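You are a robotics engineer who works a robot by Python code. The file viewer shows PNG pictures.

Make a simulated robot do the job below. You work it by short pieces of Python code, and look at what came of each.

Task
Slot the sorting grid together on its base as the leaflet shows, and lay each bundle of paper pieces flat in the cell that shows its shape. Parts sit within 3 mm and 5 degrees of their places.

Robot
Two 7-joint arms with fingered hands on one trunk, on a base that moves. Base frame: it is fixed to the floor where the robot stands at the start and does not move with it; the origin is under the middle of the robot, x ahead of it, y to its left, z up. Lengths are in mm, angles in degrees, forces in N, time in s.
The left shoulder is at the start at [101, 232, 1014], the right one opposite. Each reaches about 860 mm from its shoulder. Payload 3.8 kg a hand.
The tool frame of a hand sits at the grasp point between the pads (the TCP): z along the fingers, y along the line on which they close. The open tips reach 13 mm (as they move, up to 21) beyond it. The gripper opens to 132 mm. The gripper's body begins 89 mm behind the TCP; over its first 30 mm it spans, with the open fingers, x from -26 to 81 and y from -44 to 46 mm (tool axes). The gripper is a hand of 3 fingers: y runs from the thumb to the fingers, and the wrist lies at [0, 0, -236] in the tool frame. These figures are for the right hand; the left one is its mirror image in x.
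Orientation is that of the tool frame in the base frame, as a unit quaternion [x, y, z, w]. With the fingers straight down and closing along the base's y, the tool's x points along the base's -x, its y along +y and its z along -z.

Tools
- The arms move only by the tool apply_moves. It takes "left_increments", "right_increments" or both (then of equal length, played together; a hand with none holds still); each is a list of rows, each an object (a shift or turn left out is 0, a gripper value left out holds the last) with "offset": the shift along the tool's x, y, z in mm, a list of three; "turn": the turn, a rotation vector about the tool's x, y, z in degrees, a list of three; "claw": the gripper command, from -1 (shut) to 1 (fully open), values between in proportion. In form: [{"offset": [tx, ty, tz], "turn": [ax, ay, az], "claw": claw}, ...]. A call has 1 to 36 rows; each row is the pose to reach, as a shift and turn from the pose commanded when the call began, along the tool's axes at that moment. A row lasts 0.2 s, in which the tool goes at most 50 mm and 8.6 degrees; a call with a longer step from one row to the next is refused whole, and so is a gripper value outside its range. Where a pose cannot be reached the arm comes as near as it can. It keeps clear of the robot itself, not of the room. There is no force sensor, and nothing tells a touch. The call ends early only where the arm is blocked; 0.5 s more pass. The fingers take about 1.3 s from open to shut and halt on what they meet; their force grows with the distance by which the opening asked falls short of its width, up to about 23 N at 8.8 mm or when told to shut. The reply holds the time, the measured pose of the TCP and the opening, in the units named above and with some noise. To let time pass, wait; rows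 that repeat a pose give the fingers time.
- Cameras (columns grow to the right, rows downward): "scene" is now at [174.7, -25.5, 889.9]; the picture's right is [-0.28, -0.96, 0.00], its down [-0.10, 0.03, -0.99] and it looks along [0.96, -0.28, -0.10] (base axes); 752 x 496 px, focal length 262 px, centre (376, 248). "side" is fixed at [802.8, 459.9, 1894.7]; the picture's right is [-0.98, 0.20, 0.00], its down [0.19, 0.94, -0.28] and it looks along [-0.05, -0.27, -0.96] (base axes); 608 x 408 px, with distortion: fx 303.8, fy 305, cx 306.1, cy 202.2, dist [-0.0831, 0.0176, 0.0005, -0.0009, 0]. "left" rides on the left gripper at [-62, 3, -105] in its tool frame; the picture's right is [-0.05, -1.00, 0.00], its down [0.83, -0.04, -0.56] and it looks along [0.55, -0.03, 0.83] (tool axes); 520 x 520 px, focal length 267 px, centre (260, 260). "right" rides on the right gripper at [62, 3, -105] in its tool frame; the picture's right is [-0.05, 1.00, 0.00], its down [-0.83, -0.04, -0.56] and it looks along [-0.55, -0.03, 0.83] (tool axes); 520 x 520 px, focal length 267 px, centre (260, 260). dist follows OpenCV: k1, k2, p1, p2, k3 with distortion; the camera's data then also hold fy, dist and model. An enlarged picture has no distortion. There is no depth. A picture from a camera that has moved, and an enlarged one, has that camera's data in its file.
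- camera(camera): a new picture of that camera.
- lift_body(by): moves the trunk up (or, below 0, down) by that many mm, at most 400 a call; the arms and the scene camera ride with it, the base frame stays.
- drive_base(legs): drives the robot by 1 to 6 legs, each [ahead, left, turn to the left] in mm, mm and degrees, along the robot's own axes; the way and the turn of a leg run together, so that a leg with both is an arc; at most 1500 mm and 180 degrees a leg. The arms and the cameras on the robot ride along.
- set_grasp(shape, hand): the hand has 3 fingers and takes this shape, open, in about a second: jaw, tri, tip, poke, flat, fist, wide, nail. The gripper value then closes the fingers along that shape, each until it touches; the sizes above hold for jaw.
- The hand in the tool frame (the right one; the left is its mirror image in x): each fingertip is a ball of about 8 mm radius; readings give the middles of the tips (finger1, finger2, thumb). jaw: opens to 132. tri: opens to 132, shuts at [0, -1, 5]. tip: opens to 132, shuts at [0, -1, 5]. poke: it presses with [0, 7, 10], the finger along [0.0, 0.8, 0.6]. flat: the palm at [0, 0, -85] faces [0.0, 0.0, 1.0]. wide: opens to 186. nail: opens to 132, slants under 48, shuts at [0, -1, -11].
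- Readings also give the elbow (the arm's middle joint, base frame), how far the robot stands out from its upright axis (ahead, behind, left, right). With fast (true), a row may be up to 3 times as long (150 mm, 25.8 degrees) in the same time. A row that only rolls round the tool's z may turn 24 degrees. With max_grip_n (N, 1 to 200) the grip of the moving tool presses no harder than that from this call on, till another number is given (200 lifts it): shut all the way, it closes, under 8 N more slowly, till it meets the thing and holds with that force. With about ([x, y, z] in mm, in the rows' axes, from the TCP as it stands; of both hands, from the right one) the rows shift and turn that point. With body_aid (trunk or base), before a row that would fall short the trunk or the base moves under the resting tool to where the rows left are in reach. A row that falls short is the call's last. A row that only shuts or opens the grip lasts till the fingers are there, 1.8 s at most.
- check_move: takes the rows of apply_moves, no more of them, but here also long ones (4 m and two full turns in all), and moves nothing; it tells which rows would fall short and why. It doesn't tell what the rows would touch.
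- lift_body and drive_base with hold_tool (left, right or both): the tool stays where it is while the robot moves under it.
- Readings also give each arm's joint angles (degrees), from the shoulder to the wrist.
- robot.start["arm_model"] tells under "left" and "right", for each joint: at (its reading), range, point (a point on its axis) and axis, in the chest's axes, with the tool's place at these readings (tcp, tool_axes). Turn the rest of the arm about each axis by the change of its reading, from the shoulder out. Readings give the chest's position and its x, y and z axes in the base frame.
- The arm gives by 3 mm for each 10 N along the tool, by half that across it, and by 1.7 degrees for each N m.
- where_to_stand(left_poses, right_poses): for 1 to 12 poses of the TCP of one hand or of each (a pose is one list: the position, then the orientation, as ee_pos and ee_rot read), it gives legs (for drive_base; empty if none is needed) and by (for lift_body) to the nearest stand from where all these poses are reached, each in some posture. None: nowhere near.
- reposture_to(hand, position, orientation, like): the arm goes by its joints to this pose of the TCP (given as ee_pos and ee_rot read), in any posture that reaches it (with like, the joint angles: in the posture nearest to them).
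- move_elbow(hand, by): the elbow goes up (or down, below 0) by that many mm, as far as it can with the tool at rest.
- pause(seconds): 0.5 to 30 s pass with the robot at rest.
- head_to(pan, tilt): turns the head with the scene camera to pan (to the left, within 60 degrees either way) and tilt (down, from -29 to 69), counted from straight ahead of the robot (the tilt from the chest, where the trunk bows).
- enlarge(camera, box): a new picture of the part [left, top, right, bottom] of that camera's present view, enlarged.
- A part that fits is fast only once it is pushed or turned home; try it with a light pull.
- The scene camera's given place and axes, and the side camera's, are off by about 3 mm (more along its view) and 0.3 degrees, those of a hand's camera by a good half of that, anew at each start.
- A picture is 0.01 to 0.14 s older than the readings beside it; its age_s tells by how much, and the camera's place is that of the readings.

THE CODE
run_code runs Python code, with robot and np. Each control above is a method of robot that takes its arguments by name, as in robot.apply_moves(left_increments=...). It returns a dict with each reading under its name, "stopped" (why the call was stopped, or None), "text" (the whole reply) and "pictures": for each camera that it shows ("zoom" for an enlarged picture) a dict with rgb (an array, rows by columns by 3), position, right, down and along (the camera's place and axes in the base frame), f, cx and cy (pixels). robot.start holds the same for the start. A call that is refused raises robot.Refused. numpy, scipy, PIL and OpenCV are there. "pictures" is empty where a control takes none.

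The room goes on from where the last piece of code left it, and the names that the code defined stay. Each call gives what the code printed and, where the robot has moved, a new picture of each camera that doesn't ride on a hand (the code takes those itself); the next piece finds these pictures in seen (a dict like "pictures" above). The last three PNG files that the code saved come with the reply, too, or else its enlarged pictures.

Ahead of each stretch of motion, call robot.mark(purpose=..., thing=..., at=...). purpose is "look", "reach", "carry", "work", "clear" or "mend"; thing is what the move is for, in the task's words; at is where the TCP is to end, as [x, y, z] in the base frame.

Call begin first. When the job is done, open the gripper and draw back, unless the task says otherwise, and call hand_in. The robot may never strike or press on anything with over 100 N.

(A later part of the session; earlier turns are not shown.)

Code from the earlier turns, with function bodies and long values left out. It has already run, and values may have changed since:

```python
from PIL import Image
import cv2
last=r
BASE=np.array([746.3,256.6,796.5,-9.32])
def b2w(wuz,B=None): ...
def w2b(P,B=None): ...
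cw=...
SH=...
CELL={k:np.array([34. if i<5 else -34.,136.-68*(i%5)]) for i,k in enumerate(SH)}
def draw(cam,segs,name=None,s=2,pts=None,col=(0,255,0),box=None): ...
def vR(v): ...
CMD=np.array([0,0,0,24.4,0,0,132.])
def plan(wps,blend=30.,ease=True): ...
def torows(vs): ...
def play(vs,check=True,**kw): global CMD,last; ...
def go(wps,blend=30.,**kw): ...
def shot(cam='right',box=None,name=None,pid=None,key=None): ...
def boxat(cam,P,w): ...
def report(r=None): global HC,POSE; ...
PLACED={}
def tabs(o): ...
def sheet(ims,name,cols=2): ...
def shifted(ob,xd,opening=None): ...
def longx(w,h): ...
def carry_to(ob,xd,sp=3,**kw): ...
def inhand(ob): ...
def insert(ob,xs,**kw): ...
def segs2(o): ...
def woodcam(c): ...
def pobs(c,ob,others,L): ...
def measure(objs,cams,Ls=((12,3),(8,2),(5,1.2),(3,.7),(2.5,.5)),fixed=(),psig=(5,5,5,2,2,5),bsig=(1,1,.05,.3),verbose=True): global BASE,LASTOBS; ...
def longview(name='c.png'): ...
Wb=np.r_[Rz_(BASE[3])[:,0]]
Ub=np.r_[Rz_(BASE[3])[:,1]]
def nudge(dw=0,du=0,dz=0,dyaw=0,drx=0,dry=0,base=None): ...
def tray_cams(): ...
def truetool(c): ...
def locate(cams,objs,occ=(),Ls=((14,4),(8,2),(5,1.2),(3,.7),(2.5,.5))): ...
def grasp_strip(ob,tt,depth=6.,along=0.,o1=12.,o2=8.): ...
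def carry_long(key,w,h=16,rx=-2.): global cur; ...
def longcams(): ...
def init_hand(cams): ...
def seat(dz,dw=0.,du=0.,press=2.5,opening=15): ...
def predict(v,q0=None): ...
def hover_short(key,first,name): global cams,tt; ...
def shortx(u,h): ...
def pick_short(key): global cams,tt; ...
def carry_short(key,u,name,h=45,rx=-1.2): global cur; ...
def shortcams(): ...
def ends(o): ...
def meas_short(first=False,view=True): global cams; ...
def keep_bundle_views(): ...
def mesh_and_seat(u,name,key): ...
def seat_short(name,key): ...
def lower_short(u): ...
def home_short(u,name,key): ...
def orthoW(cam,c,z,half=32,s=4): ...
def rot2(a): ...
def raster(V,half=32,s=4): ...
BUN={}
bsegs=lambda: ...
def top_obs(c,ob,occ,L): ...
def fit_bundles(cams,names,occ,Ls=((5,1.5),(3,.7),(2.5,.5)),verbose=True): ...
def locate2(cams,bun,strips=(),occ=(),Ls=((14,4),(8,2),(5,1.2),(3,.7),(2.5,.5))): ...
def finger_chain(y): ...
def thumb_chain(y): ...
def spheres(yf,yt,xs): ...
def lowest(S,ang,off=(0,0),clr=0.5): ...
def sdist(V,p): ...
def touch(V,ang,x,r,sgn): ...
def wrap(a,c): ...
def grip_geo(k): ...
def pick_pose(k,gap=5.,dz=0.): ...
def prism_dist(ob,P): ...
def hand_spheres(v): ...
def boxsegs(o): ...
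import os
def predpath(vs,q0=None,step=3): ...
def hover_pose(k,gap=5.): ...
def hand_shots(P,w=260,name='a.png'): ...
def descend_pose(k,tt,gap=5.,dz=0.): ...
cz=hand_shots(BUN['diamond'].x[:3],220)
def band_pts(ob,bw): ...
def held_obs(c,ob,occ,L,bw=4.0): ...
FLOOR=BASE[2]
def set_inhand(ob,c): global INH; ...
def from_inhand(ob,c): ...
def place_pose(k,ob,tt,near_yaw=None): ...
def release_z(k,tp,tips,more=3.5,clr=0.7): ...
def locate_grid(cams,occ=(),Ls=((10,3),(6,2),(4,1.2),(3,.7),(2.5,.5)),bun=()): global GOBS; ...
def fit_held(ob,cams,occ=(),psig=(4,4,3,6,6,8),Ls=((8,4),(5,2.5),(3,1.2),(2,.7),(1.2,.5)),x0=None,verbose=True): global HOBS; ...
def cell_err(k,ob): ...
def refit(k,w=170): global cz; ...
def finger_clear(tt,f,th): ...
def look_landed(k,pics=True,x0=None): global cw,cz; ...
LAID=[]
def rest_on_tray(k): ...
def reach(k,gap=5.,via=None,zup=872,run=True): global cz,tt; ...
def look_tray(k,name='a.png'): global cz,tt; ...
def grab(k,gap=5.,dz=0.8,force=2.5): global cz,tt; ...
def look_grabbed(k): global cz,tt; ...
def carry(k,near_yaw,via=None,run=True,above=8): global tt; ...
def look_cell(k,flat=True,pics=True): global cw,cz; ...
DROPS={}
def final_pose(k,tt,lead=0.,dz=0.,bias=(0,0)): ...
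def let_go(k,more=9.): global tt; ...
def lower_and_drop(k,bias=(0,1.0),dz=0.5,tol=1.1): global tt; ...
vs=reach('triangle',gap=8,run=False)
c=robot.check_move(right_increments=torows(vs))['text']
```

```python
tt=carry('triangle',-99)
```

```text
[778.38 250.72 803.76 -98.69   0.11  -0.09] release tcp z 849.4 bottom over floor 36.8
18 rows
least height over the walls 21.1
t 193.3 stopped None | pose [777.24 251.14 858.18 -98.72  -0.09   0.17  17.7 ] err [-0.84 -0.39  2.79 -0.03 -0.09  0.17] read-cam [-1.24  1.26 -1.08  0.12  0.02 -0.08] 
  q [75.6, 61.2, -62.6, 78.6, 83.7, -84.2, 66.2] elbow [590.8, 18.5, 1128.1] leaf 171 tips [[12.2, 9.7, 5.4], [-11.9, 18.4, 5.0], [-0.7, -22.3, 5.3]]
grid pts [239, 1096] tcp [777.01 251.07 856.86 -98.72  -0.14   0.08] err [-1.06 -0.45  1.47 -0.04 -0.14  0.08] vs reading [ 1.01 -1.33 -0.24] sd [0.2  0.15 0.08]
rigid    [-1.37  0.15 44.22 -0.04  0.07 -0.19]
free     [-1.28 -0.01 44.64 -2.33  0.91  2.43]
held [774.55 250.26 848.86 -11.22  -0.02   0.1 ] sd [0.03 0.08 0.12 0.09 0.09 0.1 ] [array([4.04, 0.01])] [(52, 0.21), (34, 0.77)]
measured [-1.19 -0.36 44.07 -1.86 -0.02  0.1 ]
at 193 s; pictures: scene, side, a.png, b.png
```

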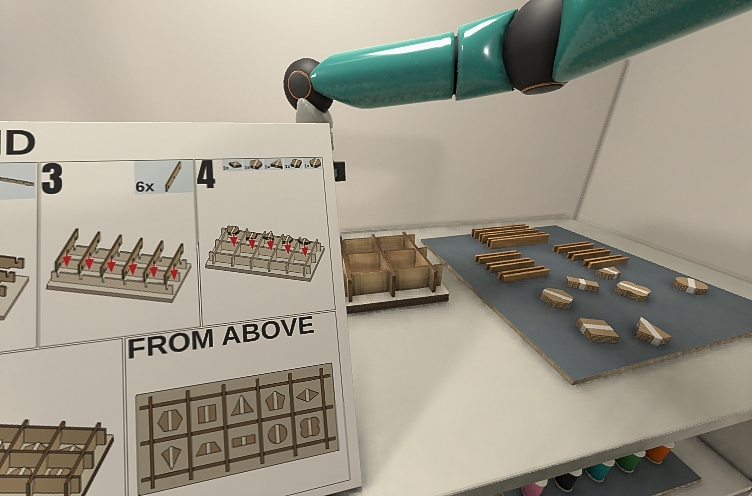

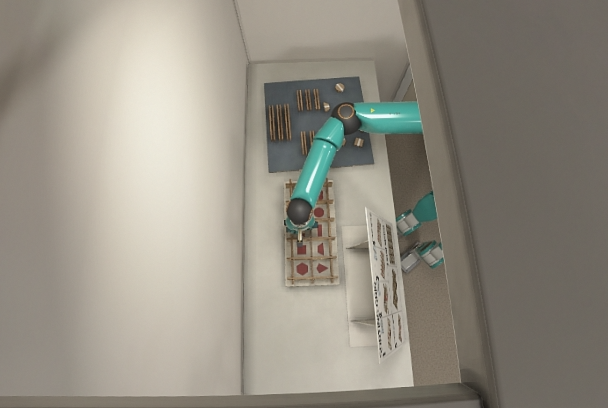

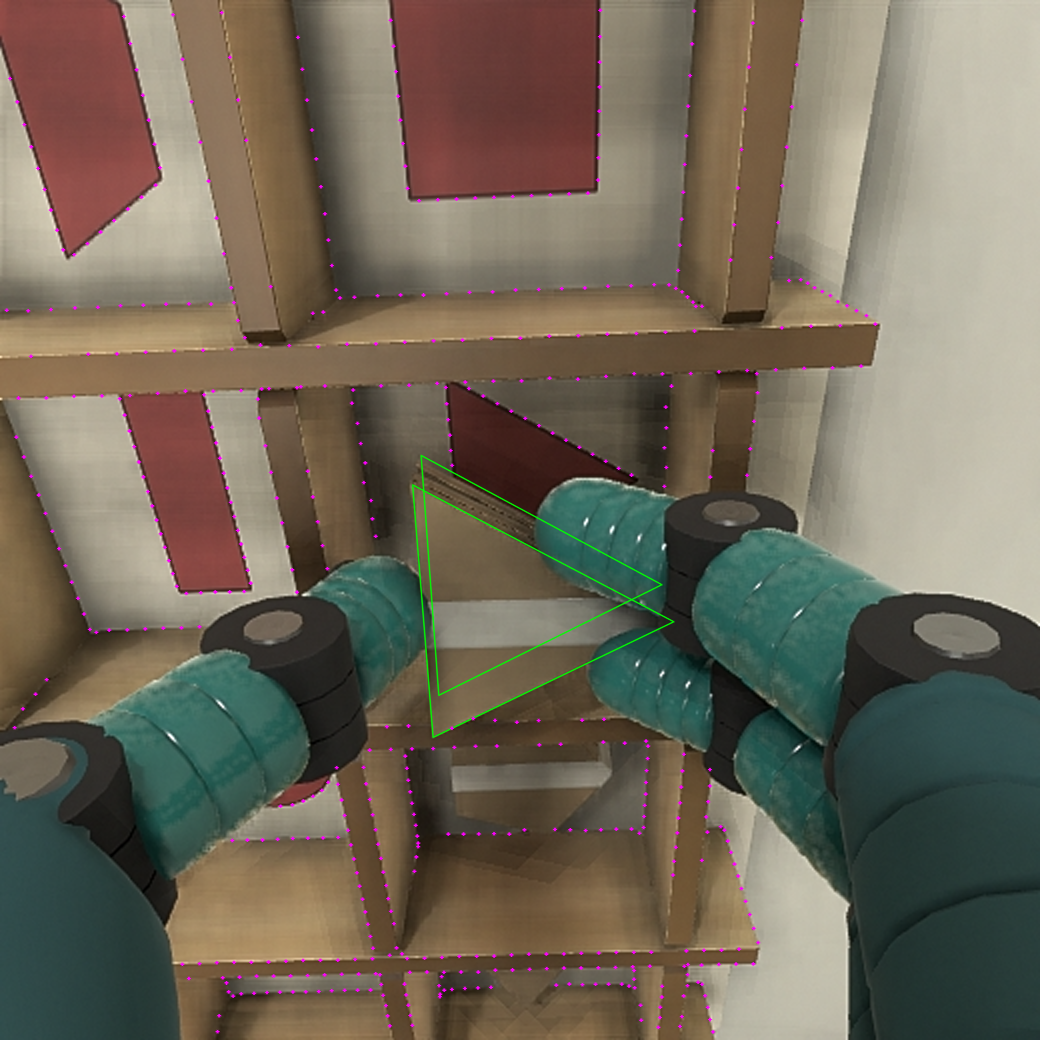

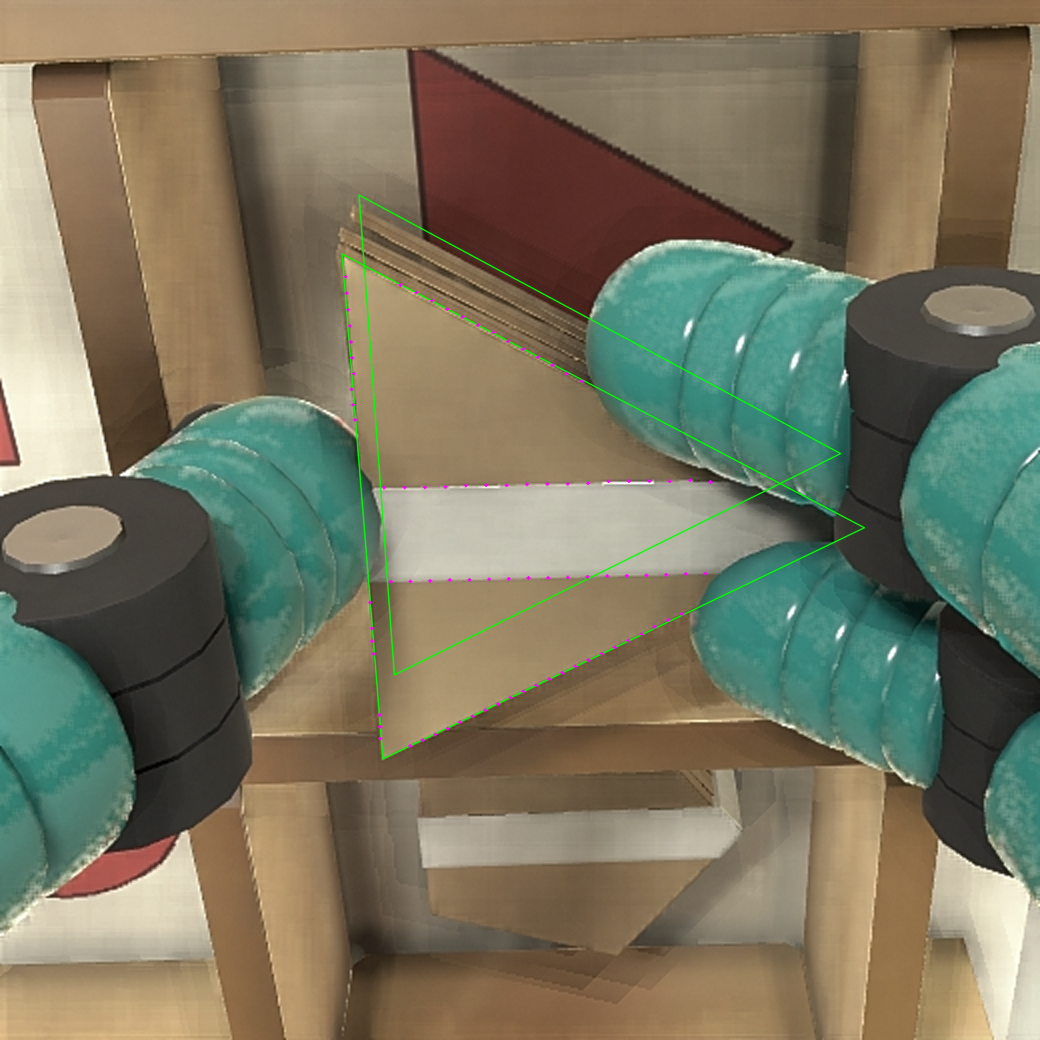

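```python
def rel_open(tips): return max(2*(max(tips[0][1],tips[1][1])+3.5-8),2*(-tips[2][1]+3.5-9))
def release_z(k,tp,tips,more=None,clr=0.7):
    f=max(tips[0][1],tips[1][1]); th=-tips[2][1]; off=w2b(np.r_[tp[:2],FLOOR])[:2]-CELL[k]; ang=tp[3]+90-BASE[3]; o=rel_open(tips)
    return FLOOR+max(lowest(spheres(f+(o/2+8-f)*t,th+(o/2+9-th)*t,[12,-12]),ang,off,clr) for t in (0,.5,1))
def let_go(k,extra=0.):
    global tt
    ob=BUN[k]; x0=ob.x.copy(); R=vR(np.r_[tt,0]); tips=last['right_fingertips']; vo=CMD.copy(); vo[6]=rel_open(tips)+1+extra
    r=play([vo]); tt=look_landed(k); LAID.append(k)
    d=R.T@(ob.x[:3]-x0[:3]); DROPS[k]=np.r_[d[:2],ob.x[3]-x0[3]]; print('drift in tool x,y, yaw',DROPS[k],tips,'->',last['right_fingertips'])
def lower_and_drop(k,bias=(0,0.3),dz=1.0,tol=1.3):
    global tt
    v=final_pose(k,tt,dz=dz,bias=bias); r=go([(v,5)])
    tt=look_cell(k); R=vR(np.r_[tt,0]); e=cell_err(k,BUN[k]); b=R[:,0]*bias[0]+R[:,1]*bias[1]; b=np.array([b@Wb,b@Ub])
    w=rel_open(last['right_fingertips']); cl=finger_clear(tt,w/2+8,w/2+9); print('clear at release',cl,'off aim',e[:2]-b)
    if np.linalg.norm(e[:2]-b)<tol and abs(e[3])<1.5 and min(cl)>-0.8: let_go(k)
lower_and_drop('triangle')
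```

```text
to [779.58 251.73 851.43 -96.83   0.     0.     0.  ] bottom over floor 40.1
t 194.1 stopped None | pose [778.8  251.19 853.1  -96.88   0.01   0.06  17.7 ] err [-0.78 -0.54  1.67 -0.05  0.01  0.06] read-cam [-0.7   1.71 -1.   -0.09 -0.01 -0.06] 
  q [76.3, 60.9, -64.5, 77.5, 84.4, -83.0, 63.9] elbow [594.1, 19.6, 1126.5] leaf 171 tips [[12.2, 9.7, 5.4], [-11.9, 18.4, 5.0], [-0.7, -22.3, 5.3]]
grid pts [219, 1055] tcp [778.97 251.46 852.58 -96.88  -0.03  -0.04] err [-0.6  -0.27  1.15 -0.04 -0.03 -0.04] vs reading [ 0.87 -1.44  0.48] sd [0.19 0.14 0.08]
rigid    [ 0.71  0.25 39.79 -0.01 -0.15  0.2 ]
free     [ 0.61  0.62 40.42 -0.49  0.86  2.51]
held [776.54 250.54 844.6   -9.42  -0.05   0.1 ] sd [0.03 0.08 0.12 0.09 0.09 0.1 ] [array([4.04, 0.03])] [(54, 0.28), (33, 0.84)]
measured [ 0.72  0.24 39.81 -0.06 -0.05  0.1 ]
clear at release [1.6, 1.3, 4.1] off aim [0.42 0.22]
t 195.4 stopped None | pose [779.   251.3  853.44 -96.9    0.01   0.12  35.6 ] err [-0.58 -0.43  2.01 -0.07  0.01  0.12] read-cam [-0.6   1.6  -0.94 -0.07 -0.08 -0.03] 
  q [76.3, 60.9, -64.4, 77.5, 84.4, -83.0, 63.9] elbow [594.1, 19.6, 1126.5] leaf 172 tips [[11.7, 25.0, 5.0], [-12.2, 25.2, 4.3], [0.3, -25.9, 3.1]]
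grid pts [213, 1022] tcp [779.29 251.59 852.81 -96.88   0.03  -0.03] err [-0.29 -0.14  1.38 -0.04  0.03 -0.03] vs reading [ 0.89 -1.31  0.31] sd [0.19 0.15 0.09]
held [781.17 248.32 804.72   7.87   0.     0.03] sd [0.03 0.08 0.16 0.11 0.1  0.1 ] [array([ 3.98, -0.04])] [(66, 0.32), (36, 0.42)]
LANDED triangle [ 5.66 -1.2  -0.07 17.22  0.    0.03]
drift in tool x,y, yaw [-1.62  4.85 17.28] [[12.2, 9.7, 5.4], [-11.9, 18.4, 5.0], [-0.7, -22.3, 5.3]] -> [[11.7, 25.0, 5.0], [-12.2, 25.2, 4.3], [0.3, -25.9, 3.1]]
at 195 s; pictures: scene, side, a.png, b.png
```

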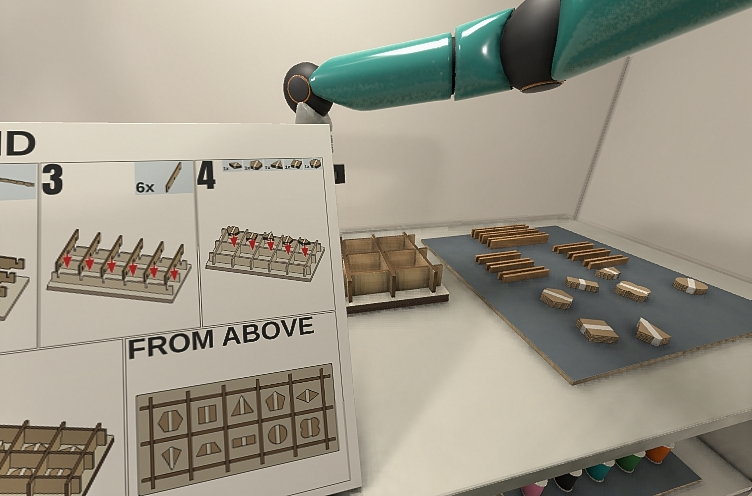

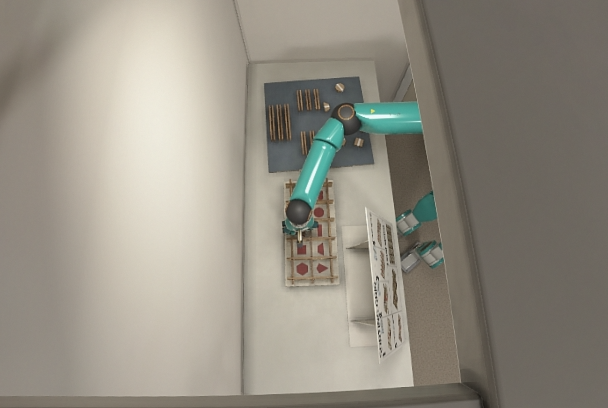

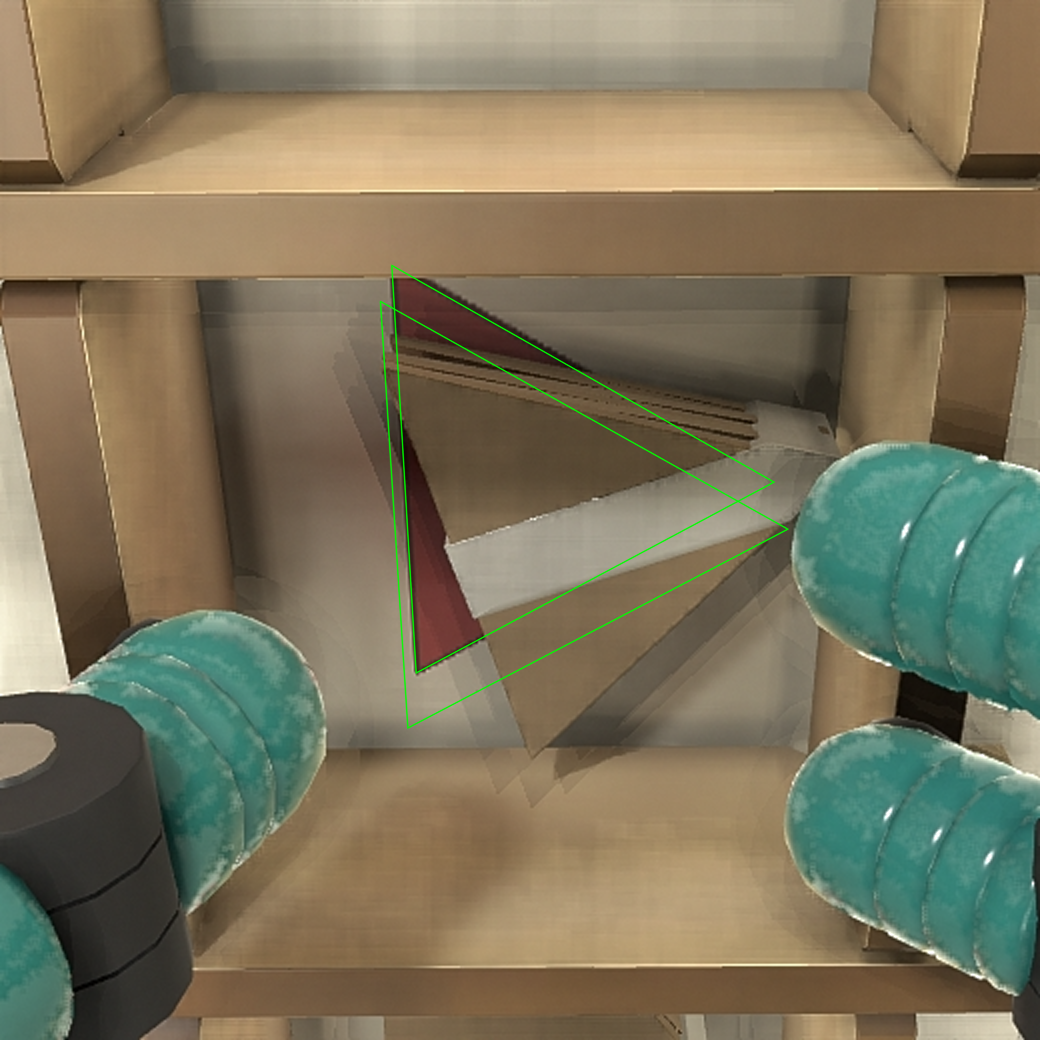

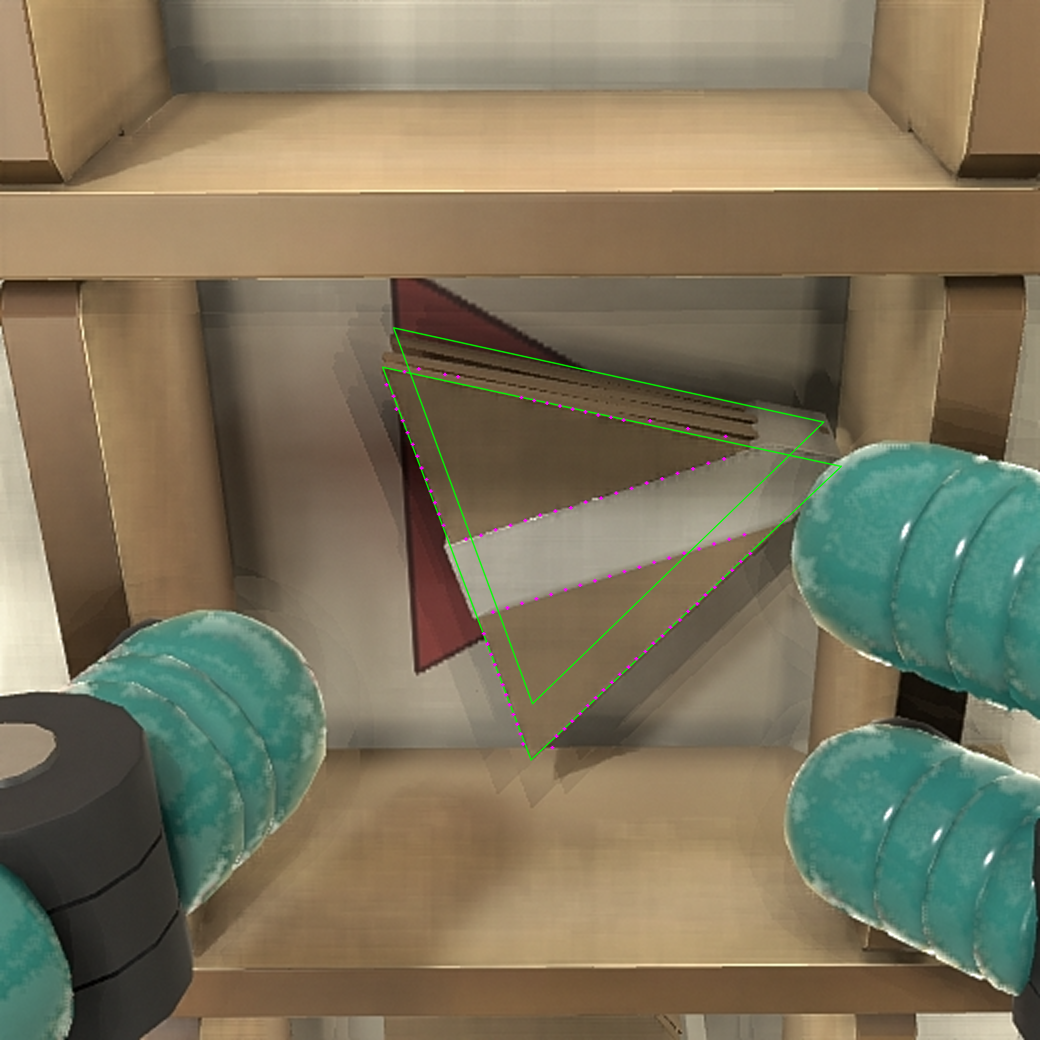

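```python
s=shot('side'); 
for px in [(245,200),(244,260),(246,140)]:
    print(w2b(s.onz(np.array(px,float),783)))
def thumb_pose(k,wu,zc,yaw=None,opn=76.,tip=None,lean=(0,0)):
    """true pose with the thumb's ball centre at wu (cell coordinates), zc over the floor"""
    v=np.r_[0,0,0,BASE[3]-90 if yaw is None else yaw,lean[0],lean[1],opn]; tip=np.array([0,-(opn/2+9),4.]) if tip is None else np.array(tip,float)
    v[:3]=b2w(np.r_[CELL[k]+wu,zc])-vR(v)@tip; return v
def grid_clear(v):
    P,rr=hand_spheres(v); d=np.min([prism_dist(s,P) for s in PLACED.values()],0)-rr; n=len(P)//3
    return [round(float(d[i*n:(i+1)*n].min()),1) for i in range(3)]
e=cell_err('diamond',BUN['diamond']); print(e)
hv=thumb_pose('diamond',e[:2],30); print(hv,w2b(hv[:3]),grid_clear(hv),grid_clear(thumb_pose('diamond',e[:2],18)))
hv[:3]-=[0,-0.3,1.5]
up=CMD.copy(); up[2]=868; w2=hv.copy(); w2[2]=870
vs=plan([(up,20,10),(w2,45,14),(hv,18)]); print(len(vs))
for v in vs: print(v.round(0),grid_clear(v+[0,0,1.5,0,0,0,0]))
predpath(vs)
```

```text
[ 243.39 -128.38  -15.8 ]
[241.95  98.25 -15.8 ]
[ 245.   -382.84  -15.8 ]
[-3.13 -1.77 -0.03 -0.81 -0.   -0.01]
[796.67 107.35 832.8  -99.36   0.     0.    76.  ] [  77.87 -137.77   34.  ] [33.8, 32.7, 16.2] [33.8, 32.7, 12.6]
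7
[780. 250. 866. -97.   0.   0.  35.] [15.6, 15.6, 17.2]
[783. 219. 868. -97.   0.   0.  44.] [18.9, 18.5, 18.1]
[789. 176. 869. -98.   0.   0.  56.] [27.5, 24.4, 24.6]
[794. 133. 870. -99.   0.   0.  69.] [29.6, 34.6, 20.8]
[797. 108. 861. -99.   0.   0.  76.] [37.2, 36.8, 25.0]
[797. 108. 842. -99.   0.   0.  76.] [33.6, 32.7, 18.6]
[797. 108. 831. -99.   0.   0.  76.] [33.6, 32.7, 16.1]
0 [780. 250. 866. -97.] q [ 77.  62. -64.  78.  85. -84.  64.] e 0.0 elb [ 594.   17. 1134.] [np.float64(254.0), np.float64(177.0), np.float64(197.0)]
3 [794. 133. 870. -99.] q [ 70.  75. -62.  80.  90. -81.  54.] e 0.0 elb [ 565.  -54. 1152.] [np.float64(308.0), np.float64(247.0), np.float64(249.0)]
6 [797. 108. 831. -99.] q [ 66.  75. -63.  77.  89. -76.  51.] e 0.0 elb [ 560.  -61. 1138.] [np.float64(310.0), np.float64(256.0), np.float64(265.0)]
at 195 s; pictures: none, as the robot has not moved
```

```python
def look_in(k,Ls=((3,1.5),(2,.7),(1.2,.5)),psig=(3,3,.2,5,.1,.1),pics=True,box=None):
    global cz,cw,tt,TH
    ob=BUN[k]; c=b2w(np.r_[CELL[k],12.])
    cz=shot('right',boxat('right',c,170)); cw=shot('right',boxat('right',c,340))
    tt=locate_grid([cw,HC],occ=[BUN[j] for j in set(LAID+[k])]); cz.extra=cw.extra
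    ob.x[2]=FLOOR+6; fit_held(ob,[cz],occ=list(PLACED.values()),psig=psig,Ls=Ls); 
    TH=w2b(tt[:3]+vR(np.r_[tt,0])@np.array(last['right_fingertips'][2]))-np.r_[CELL[k],0]
    print('BUNDLE',k,cell_err(k,ob)[[0,1,3]],'thumb',TH)
    if pics: draw(cz,ob.segs()+[b2w(np.column_stack([np.r_[SH[k],SH[k][:1]]+CELL[k],np.full(len(SH[k])+1,12.)]))][:0],'a.png',s=2,pts=HOBS[0])
    return tt
robot.mark(purpose='mend',thing='diamond bundle of paper pieces',at=thumb_pose('diamond',(0,0),19)[:3].round(1).tolist())
r=play(vs); tt=look_in('diamond')
```

```text
t 197.1 stopped None | pose [796.4  106.07 832.27 -99.15  -0.12   0.09  75.2 ] err [-0.27 -1.58  0.98  0.21 -0.12  0.09] read-cam [ 1.3   0.53  0.43  0.07  0.03 -0.16] 
  q [66.1, 75.1, -62.1, 77.0, 88.9, -76.7, 50.3] elbow [558.3, -61.2, 1137.3] leaf 257 tips [[11.9, 45.1, 5.2], [-11.9, 44.7, 4.9], [-0.3, -47.6, 4.1]]
grid pts [92, 539] tcp [797.26 105.88 832.16 -99.09  -0.07  -0.12] err [ 0.6  -1.78  0.87  0.27 -0.07 -0.12] vs reading [-0.44 -0.72 -0.54] sd [0.12 0.2  0.16]
held [750.5  114.85 804.92 169.93   0.05  -0.03] sd [0.08 0.06 0.16 0.13 0.1  0.1 ] [array([ 3.93, -0.25])] [(43, 0.32), (18, 0.28)]
BUNDLE diamond [-2.9  -1.88 -0.71] thumb [-2.9  -3.67 29.21]
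at 197 s; pictures: scene, side, a.png
```

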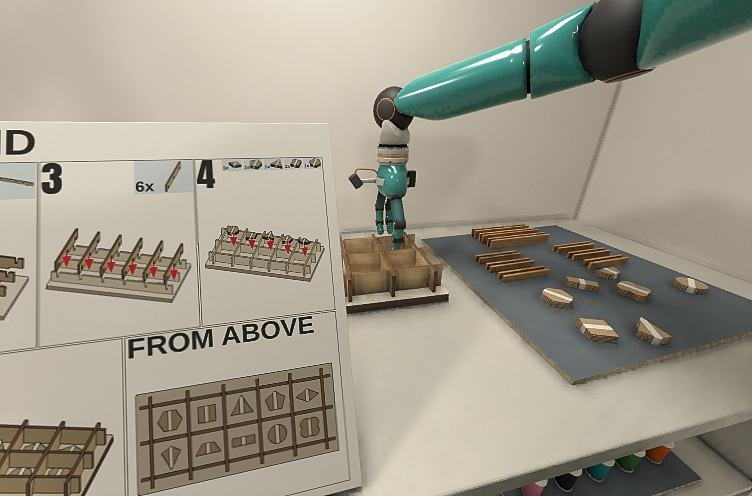

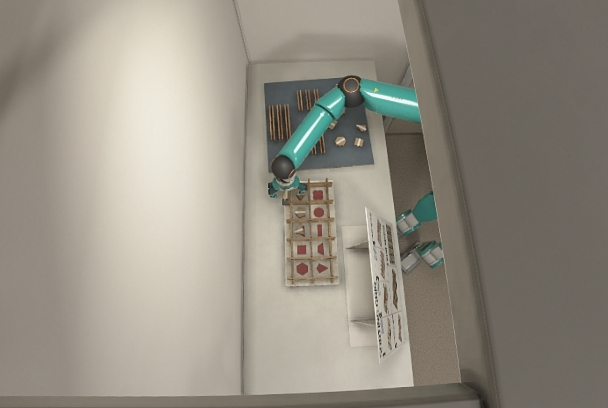

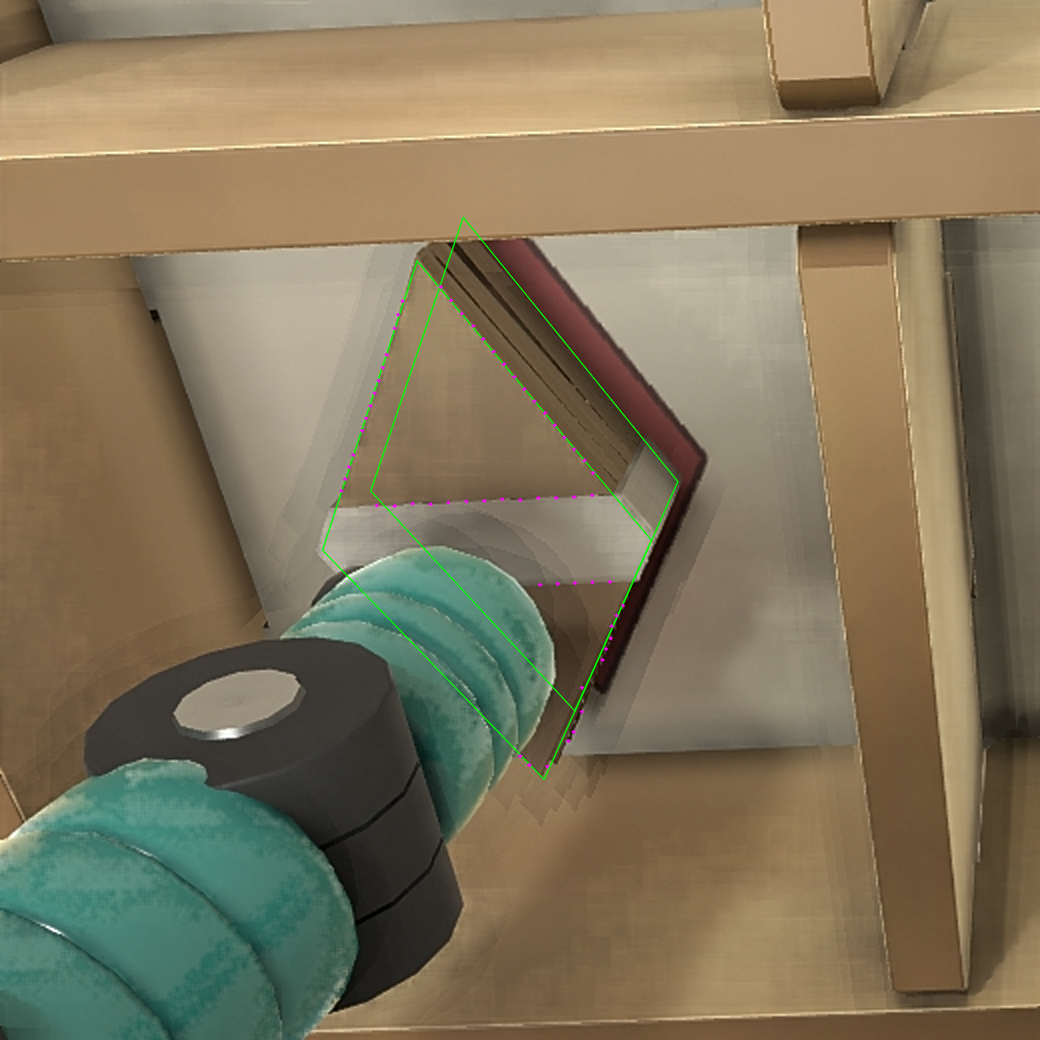

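```python
v1=nudge(0,1.6,-7); v2=nudge(0,1.6,-10.4); v3=nudge(1.55,2.6,-10.4); v4=nudge(3.1,3.6,-10.4)
r=play([v1,v2,v3,v4]); BUN['diamond'].x[:3]+=1.5*Wb+1*Ub
tt=look_in('diamond',Ls=((5,2.5),(3,1.5),(2,.7),(1.2,.5)))
```

```text
t 198.2 stopped None | pose [798.94 109.34 823.46 -99.07   0.08   0.1   75.3 ] err [-1.37 -1.37  2.57  0.28  0.08  0.1 ] read-cam [ 1.26  1.66 -0.26 -0.01 -0.16 -0.18] 
  q [66.0, 73.5, -62.3, 75.2, 88.4, -76.4, 49.8] elbow [562.9, -58.2, 1129.9] leaf 254 tips [[11.9, 45.1, 5.2], [-11.9, 44.7, 4.9], [-0.4, -48.5, 3.9]]
grid pts [67, 506] tcp [799.92 109.91 823.05 -99.07   0.1   -0.13] err [-0.38 -0.79  2.16  0.29  0.1  -0.13] vs reading [-0.28 -1.09 -0.15] sd [0.12 0.19 0.15]
held [753.43 118.22 804.66 170.53   0.02  -0.05] sd [0.08 0.06 0.17 0.16 0.1  0.1 ] [] [(36, 0.42)]
BUNDLE diamond [-0.56  1.92 -0.12] thumb [-1.84  0.63 20.44]
at 198 s; pictures: scene, side, a.png
```

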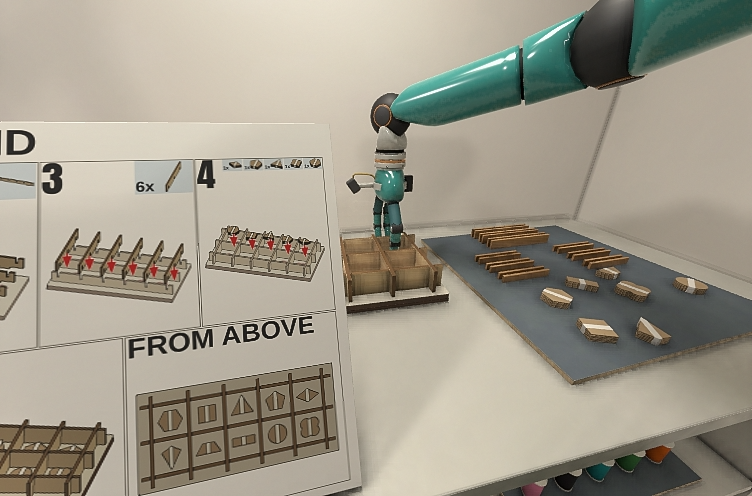

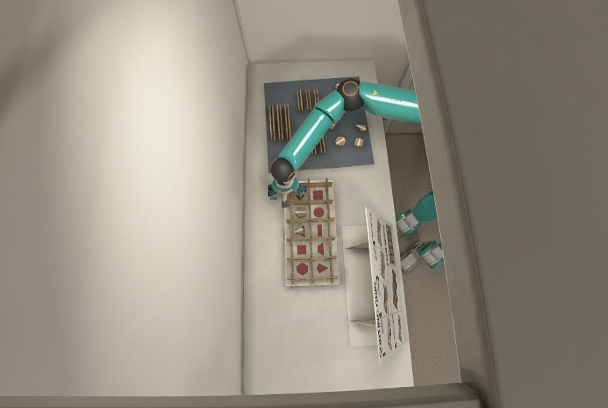

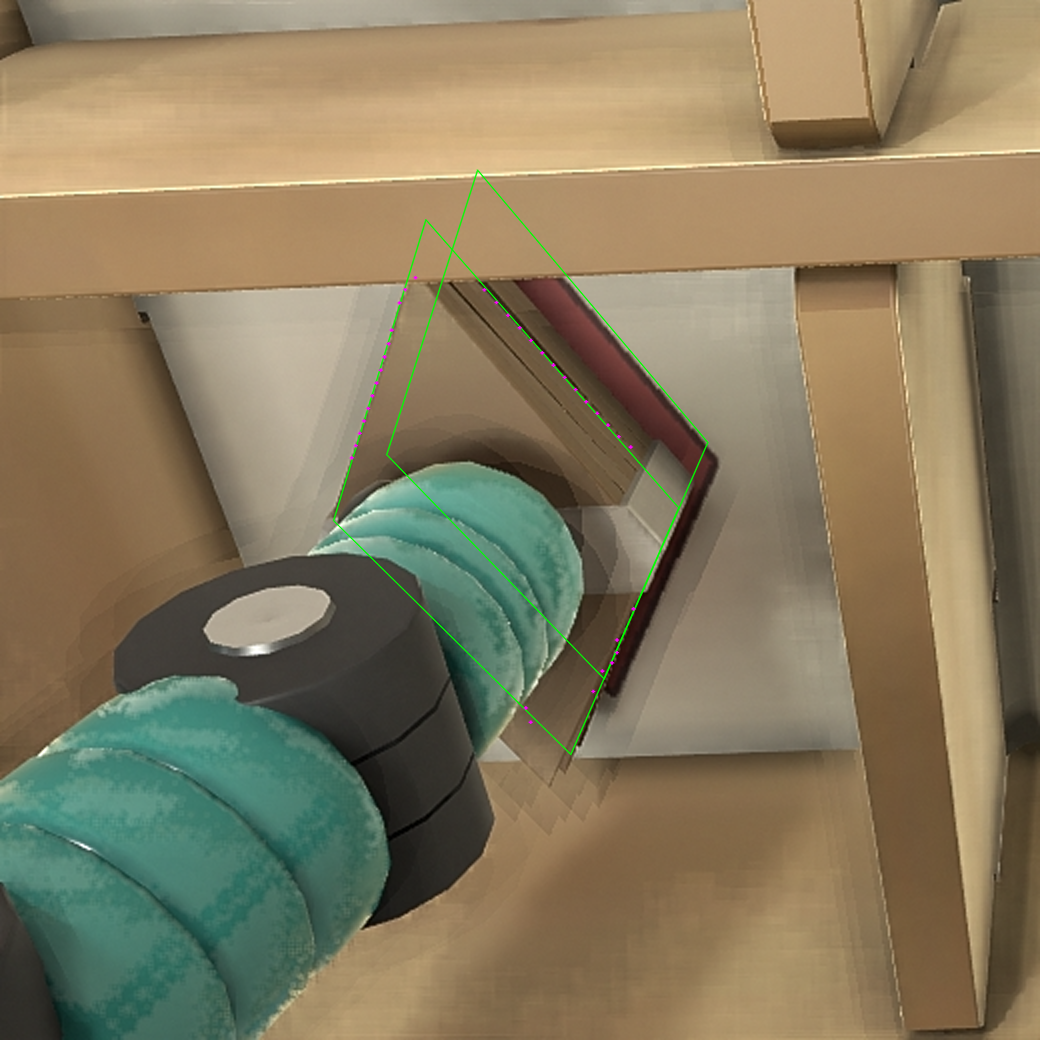

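```python
BUN['diamond'].x[:]=[750.5,114.85,804.8,169.93,0,0]
tt=look_in('diamond',Ls=((2,1.2),(1.5,.7),(1.2,.5)))
print(last['text'])
```

```text
grid pts [67, 509] tcp [799.93 109.92 823.06 -99.07   0.1   -0.13] err [-0.38 -0.78  2.16  0.29  0.1  -0.13] vs reading [-0.27 -1.08 -0.14] sd [0.12 0.19 0.15]
held [750.48 114.93 804.6  169.76  -0.     0.02] sd [0.07 0.06 0.14 0.1  0.1  0.1 ] [array([ 3.98, -0.27])] [(38, 0.23), (4, 0.11)]
BUNDLE diamond [-2.93 -1.81 -0.88] thumb [-1.84  0.64 20.45]
t: 198.2
left_ee_pos: [388.5, 587.3, 1232.2]
left_ee_rot: [-0.213, 0.977, 0.0, -0.001]
left_grip_width: 131.8
left_shape: jaw
left_fingertips: [[-12.0, 73.8, 4.8], [12.5, 74.7, 4.4], [-0.1, -76.2, 3.7]]
left_joint angles: [119.5, 65.1, -51.9, 107.1, -53.5, 115.5, -8.0]
left_elbow: [226.5, 794.3, 1323.6]
right_ee_pos: [800.2, 111.0, 823.2]
right_ee_rot: [0.761, 0.649, 0.0, 0.001]
right_grip_width: 75.3
right_shape: jaw
right_fingertips: [[11.9, 45.1, 5.2], [-11.9, 44.7, 4.9], [-0.4, -48.5, 3.9]]
right_joint angles: [66.0, 73.5, -62.3, 75.2, 88.4, -76.4, 49.8]
right_elbow: [562.9, -58.2, 1129.9]
right joints allow a turn about the tool's z of: [120.0, -220.0]
trunk travel left (down, up): [-459.0, 23.0]
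robot x, y, heading: [145.0, 307.4, 24.4]
stands out: [586.0, 280.0, 480.0, 566.0]
chest position: [148.0, 307.7, 1163.4]
chest axes: [[0.8851, 0.4053, -0.2287], [-0.4164, 0.9092, -0.0001], [0.2079, 0.0953, 0.9735]]
head pan, tilt: [-45.7, 25.1]
at 198 s; pictures: a.png
```

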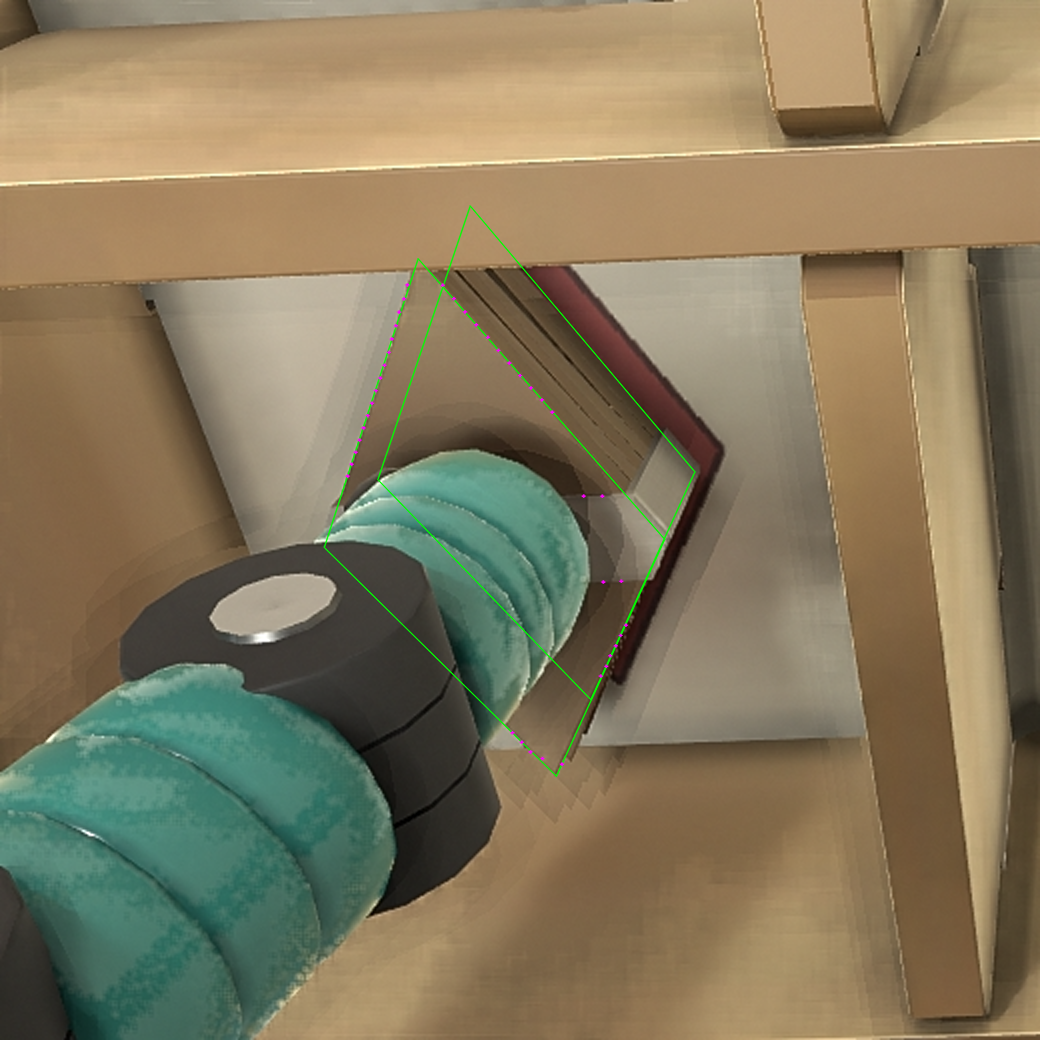

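```python
import json,glob
fs=sorted(glob.glob('pics/*.png'),key=os.path.getmtime)[-30:]
print(fs)
print(open(fs[-1].replace('.png','.json')).read()[:600])
```

```text
['pics/560_zoom.png', 'pics/144_zoom.png', 'pics/026_zoom.png', 'pics/609_side.png', 'pics/601_right.png', 'pics/386_zoom.png', 'pics/736_side.png', 'pics/146_zoom.png', 'pics/360_scene.png', 'pics/015_zoom.png', 'pics/124_zoom.png', 'pics/178_zoom.png', 'pics/061_scene.png', 'pics/644_zoom.png', 'pics/463_right.png', 'pics/317_scene.png', 'pics/807_right.png', 'pics/394_zoom.png', 'pics/819_scene.png', 'pics/729_scene.png', 'pics/000_side.png', 'pics/266_side.png', 'pics/719_side.png', 'pics/432_zoom.png', 'pics/294_zoom.png', 'pics/532_side.png', 'pics/031_zoom.png', 'pics/542_zoom.png', 'pics/123_zoom.png', 'pics/671_scene.png']
{"position": [328.1, 318.2, 1044.9], "right": [-0.3607, -0.9327, 0.0], "down": [-0.3952, 0.1528, -0.9058], "along": [0.8448, -0.3267, -0.4238], "f": 261.8, "cx": 376.0, "cy": 248.0, "age_s": 0.042}
at 198 s; pictures: none, as the robot has not moved
```

```python
fs=sorted(glob.glob('pics/*_right.png'))[-14:]
for f in fs: print(f,json.load(open(f.replace('.png','.json')))['position'])
ims={f:np.array(Image.open(f).convert('RGB')) for f in fs}
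A=[f for f in fs if abs(json.load(open(f.replace('.png','.json')))['position'][2]-937.3)<2.5]; B=fs[-1]; print(A,B)
a=ims[A[-1]].astype(np.float32); b=ims[B].astype(np.float32)
def gm(x): return np.clip((x[...,1]-x[...,0])/(x[...,1]+10)*4,0,1).astype(np.float32)
for nm,(x0,y0,x1,y1) in dict(thumb=(135,215,195,275),f1=(330,200,400,250),f2=(320,240,380,290)).items():
    W=np.eye(2,3,dtype=np.float32)
    try: cc,W=cv2.findTransformECC(gm(a)[y0:y1,x0:x1],gm(b)[y0:y1,x0:x1],W,cv2.MOTION_TRANSLATION); print(nm,cc,W[:,2])
    except Exception as e: print(nm,'fail')
sheet([cv2.resize(x[180:330,100:250].astype(np.uint8),None,fx=4,fy=4,interpolation=cv2.INTER_CUBIC) for x in (a,b)],'a.png')
```

```text
pics/793_right.png [789.7, 312.2, 963.2]
pics/794_right.png [789.7, 312.2, 963.2]
pics/800_right.png [789.5, 312.8, 958.0]
pics/801_right.png [789.5, 312.8, 958.0]
pics/806_right.png [789.7, 312.8, 958.4]
pics/807_right.png [789.7, 312.8, 958.4]
pics/814_right.png [809.3, 167.2, 937.2]
pics/815_right.png [809.3, 167.2, 937.2]
pics/817_right.png [809.3, 167.2, 937.2]
pics/822_right.png [812.1, 170.4, 928.4]
pics/823_right.png [812.1, 170.4, 928.4]
pics/825_right.png [812.1, 170.4, 928.4]
pics/828_right.png [812.1, 170.4, 928.4]
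pics/830_right.png [812.1, 170.4, 928.4]
['pics/814_right.png', 'pics/815_right.png', 'pics/817_right.png'] pics/830_right.png
thumb 0.9978179735869853 [-2.06  0.12]
f1 0.9989518883449793 [-0.05  0.01]
f2 0.999600312182742 [-0.04 -0.01]
at 198 s; pictures: a.png
```

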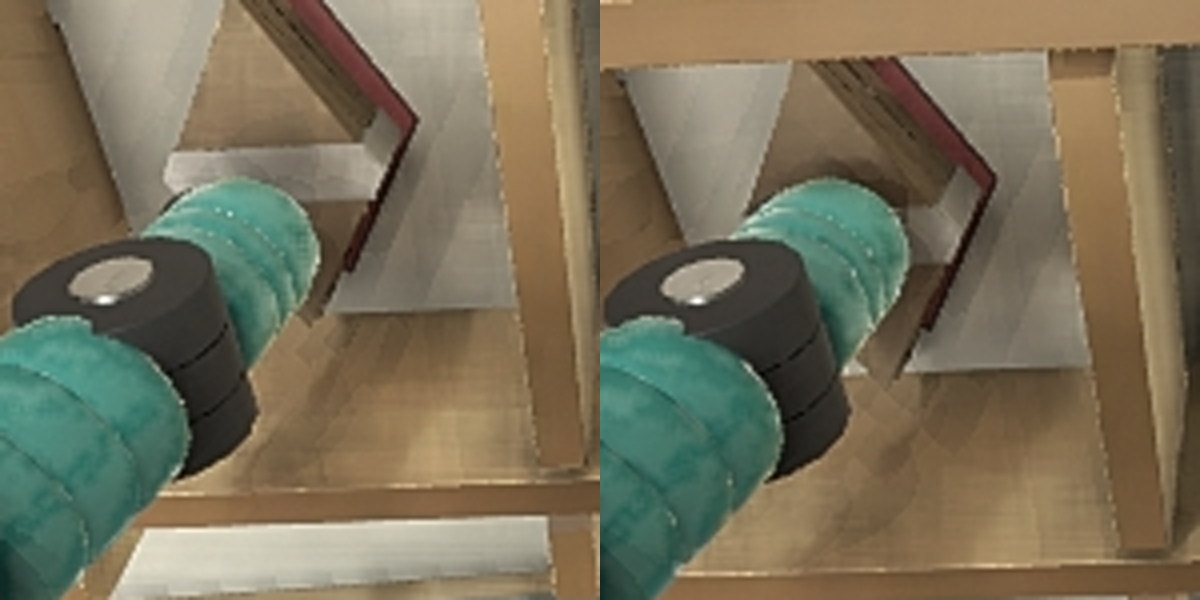

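```python
vs=[nudge(0,0,4)]
for t in (.2,.4,.6,.8,1.):
    v=nudge(-1.5+28*t,-2*t,5.5); v[6]=76+56*t; vs.append(v)
for v in vs: print(grid_clear(v+[0,0,1.5,0,0,0,0]),end='')
r=play(vs); tt=look_in('diamond',Ls=((2,1.2),(1.5,.7),(1.2,.5)))
c=shot('right',boxat('right',b2w(np.r_[CELL['diamond'],0]+TH),90),'b.png')
```

```text
[34.8, 37.1, 17.1][44.0, 45.7, 17.5][54.8, 56.1, 19.0][65.7, 66.7, 19.4][75.8, 76.6, 19.8][80.7, 81.3, 18.9]t 199.9 stopped None | pose [825.83 104.1  828.92 -99.18  -0.1    0.04 127.3 ] err [-0.31 -0.36  2.53  0.18 -0.1   0.04] read-cam [-1.33  0.4  -1.12  0.09 -0.06 -0.03] 
  q [68.0, 70.6, -61.9, 66.8, 88.5, -77.9, 44.4] elbow [567.7, -39.2, 1128.4] leaf 264 tips [[11.7, 73.5, 4.4], [-11.8, 73.1, 4.8], [-0.5, -72.9, 4.1]]
grid pts [36, 413] tcp [825.34 103.22 827.9  -99.19  -0.18  -0.1 ] err [-0.79 -1.24  1.51  0.17 -0.18 -0.1 ] vs reading [ 0.84 -1.28  0.1 ] sd [0.18 0.26 0.23]
held [750.45 114.95 804.56 169.43  -0.01   0.01] sd [0.11 0.06 0.16 0.1  0.1  0.1 ] [array([ 3.95, -0.23])] [(50, 0.12), (13, 0.48)]
BUNDLE diamond [-2.97 -1.79 -1.21] thumb [-0.05 -1.92 24.79]
at 200 s; pictures: scene, side, a.png, b.png
```

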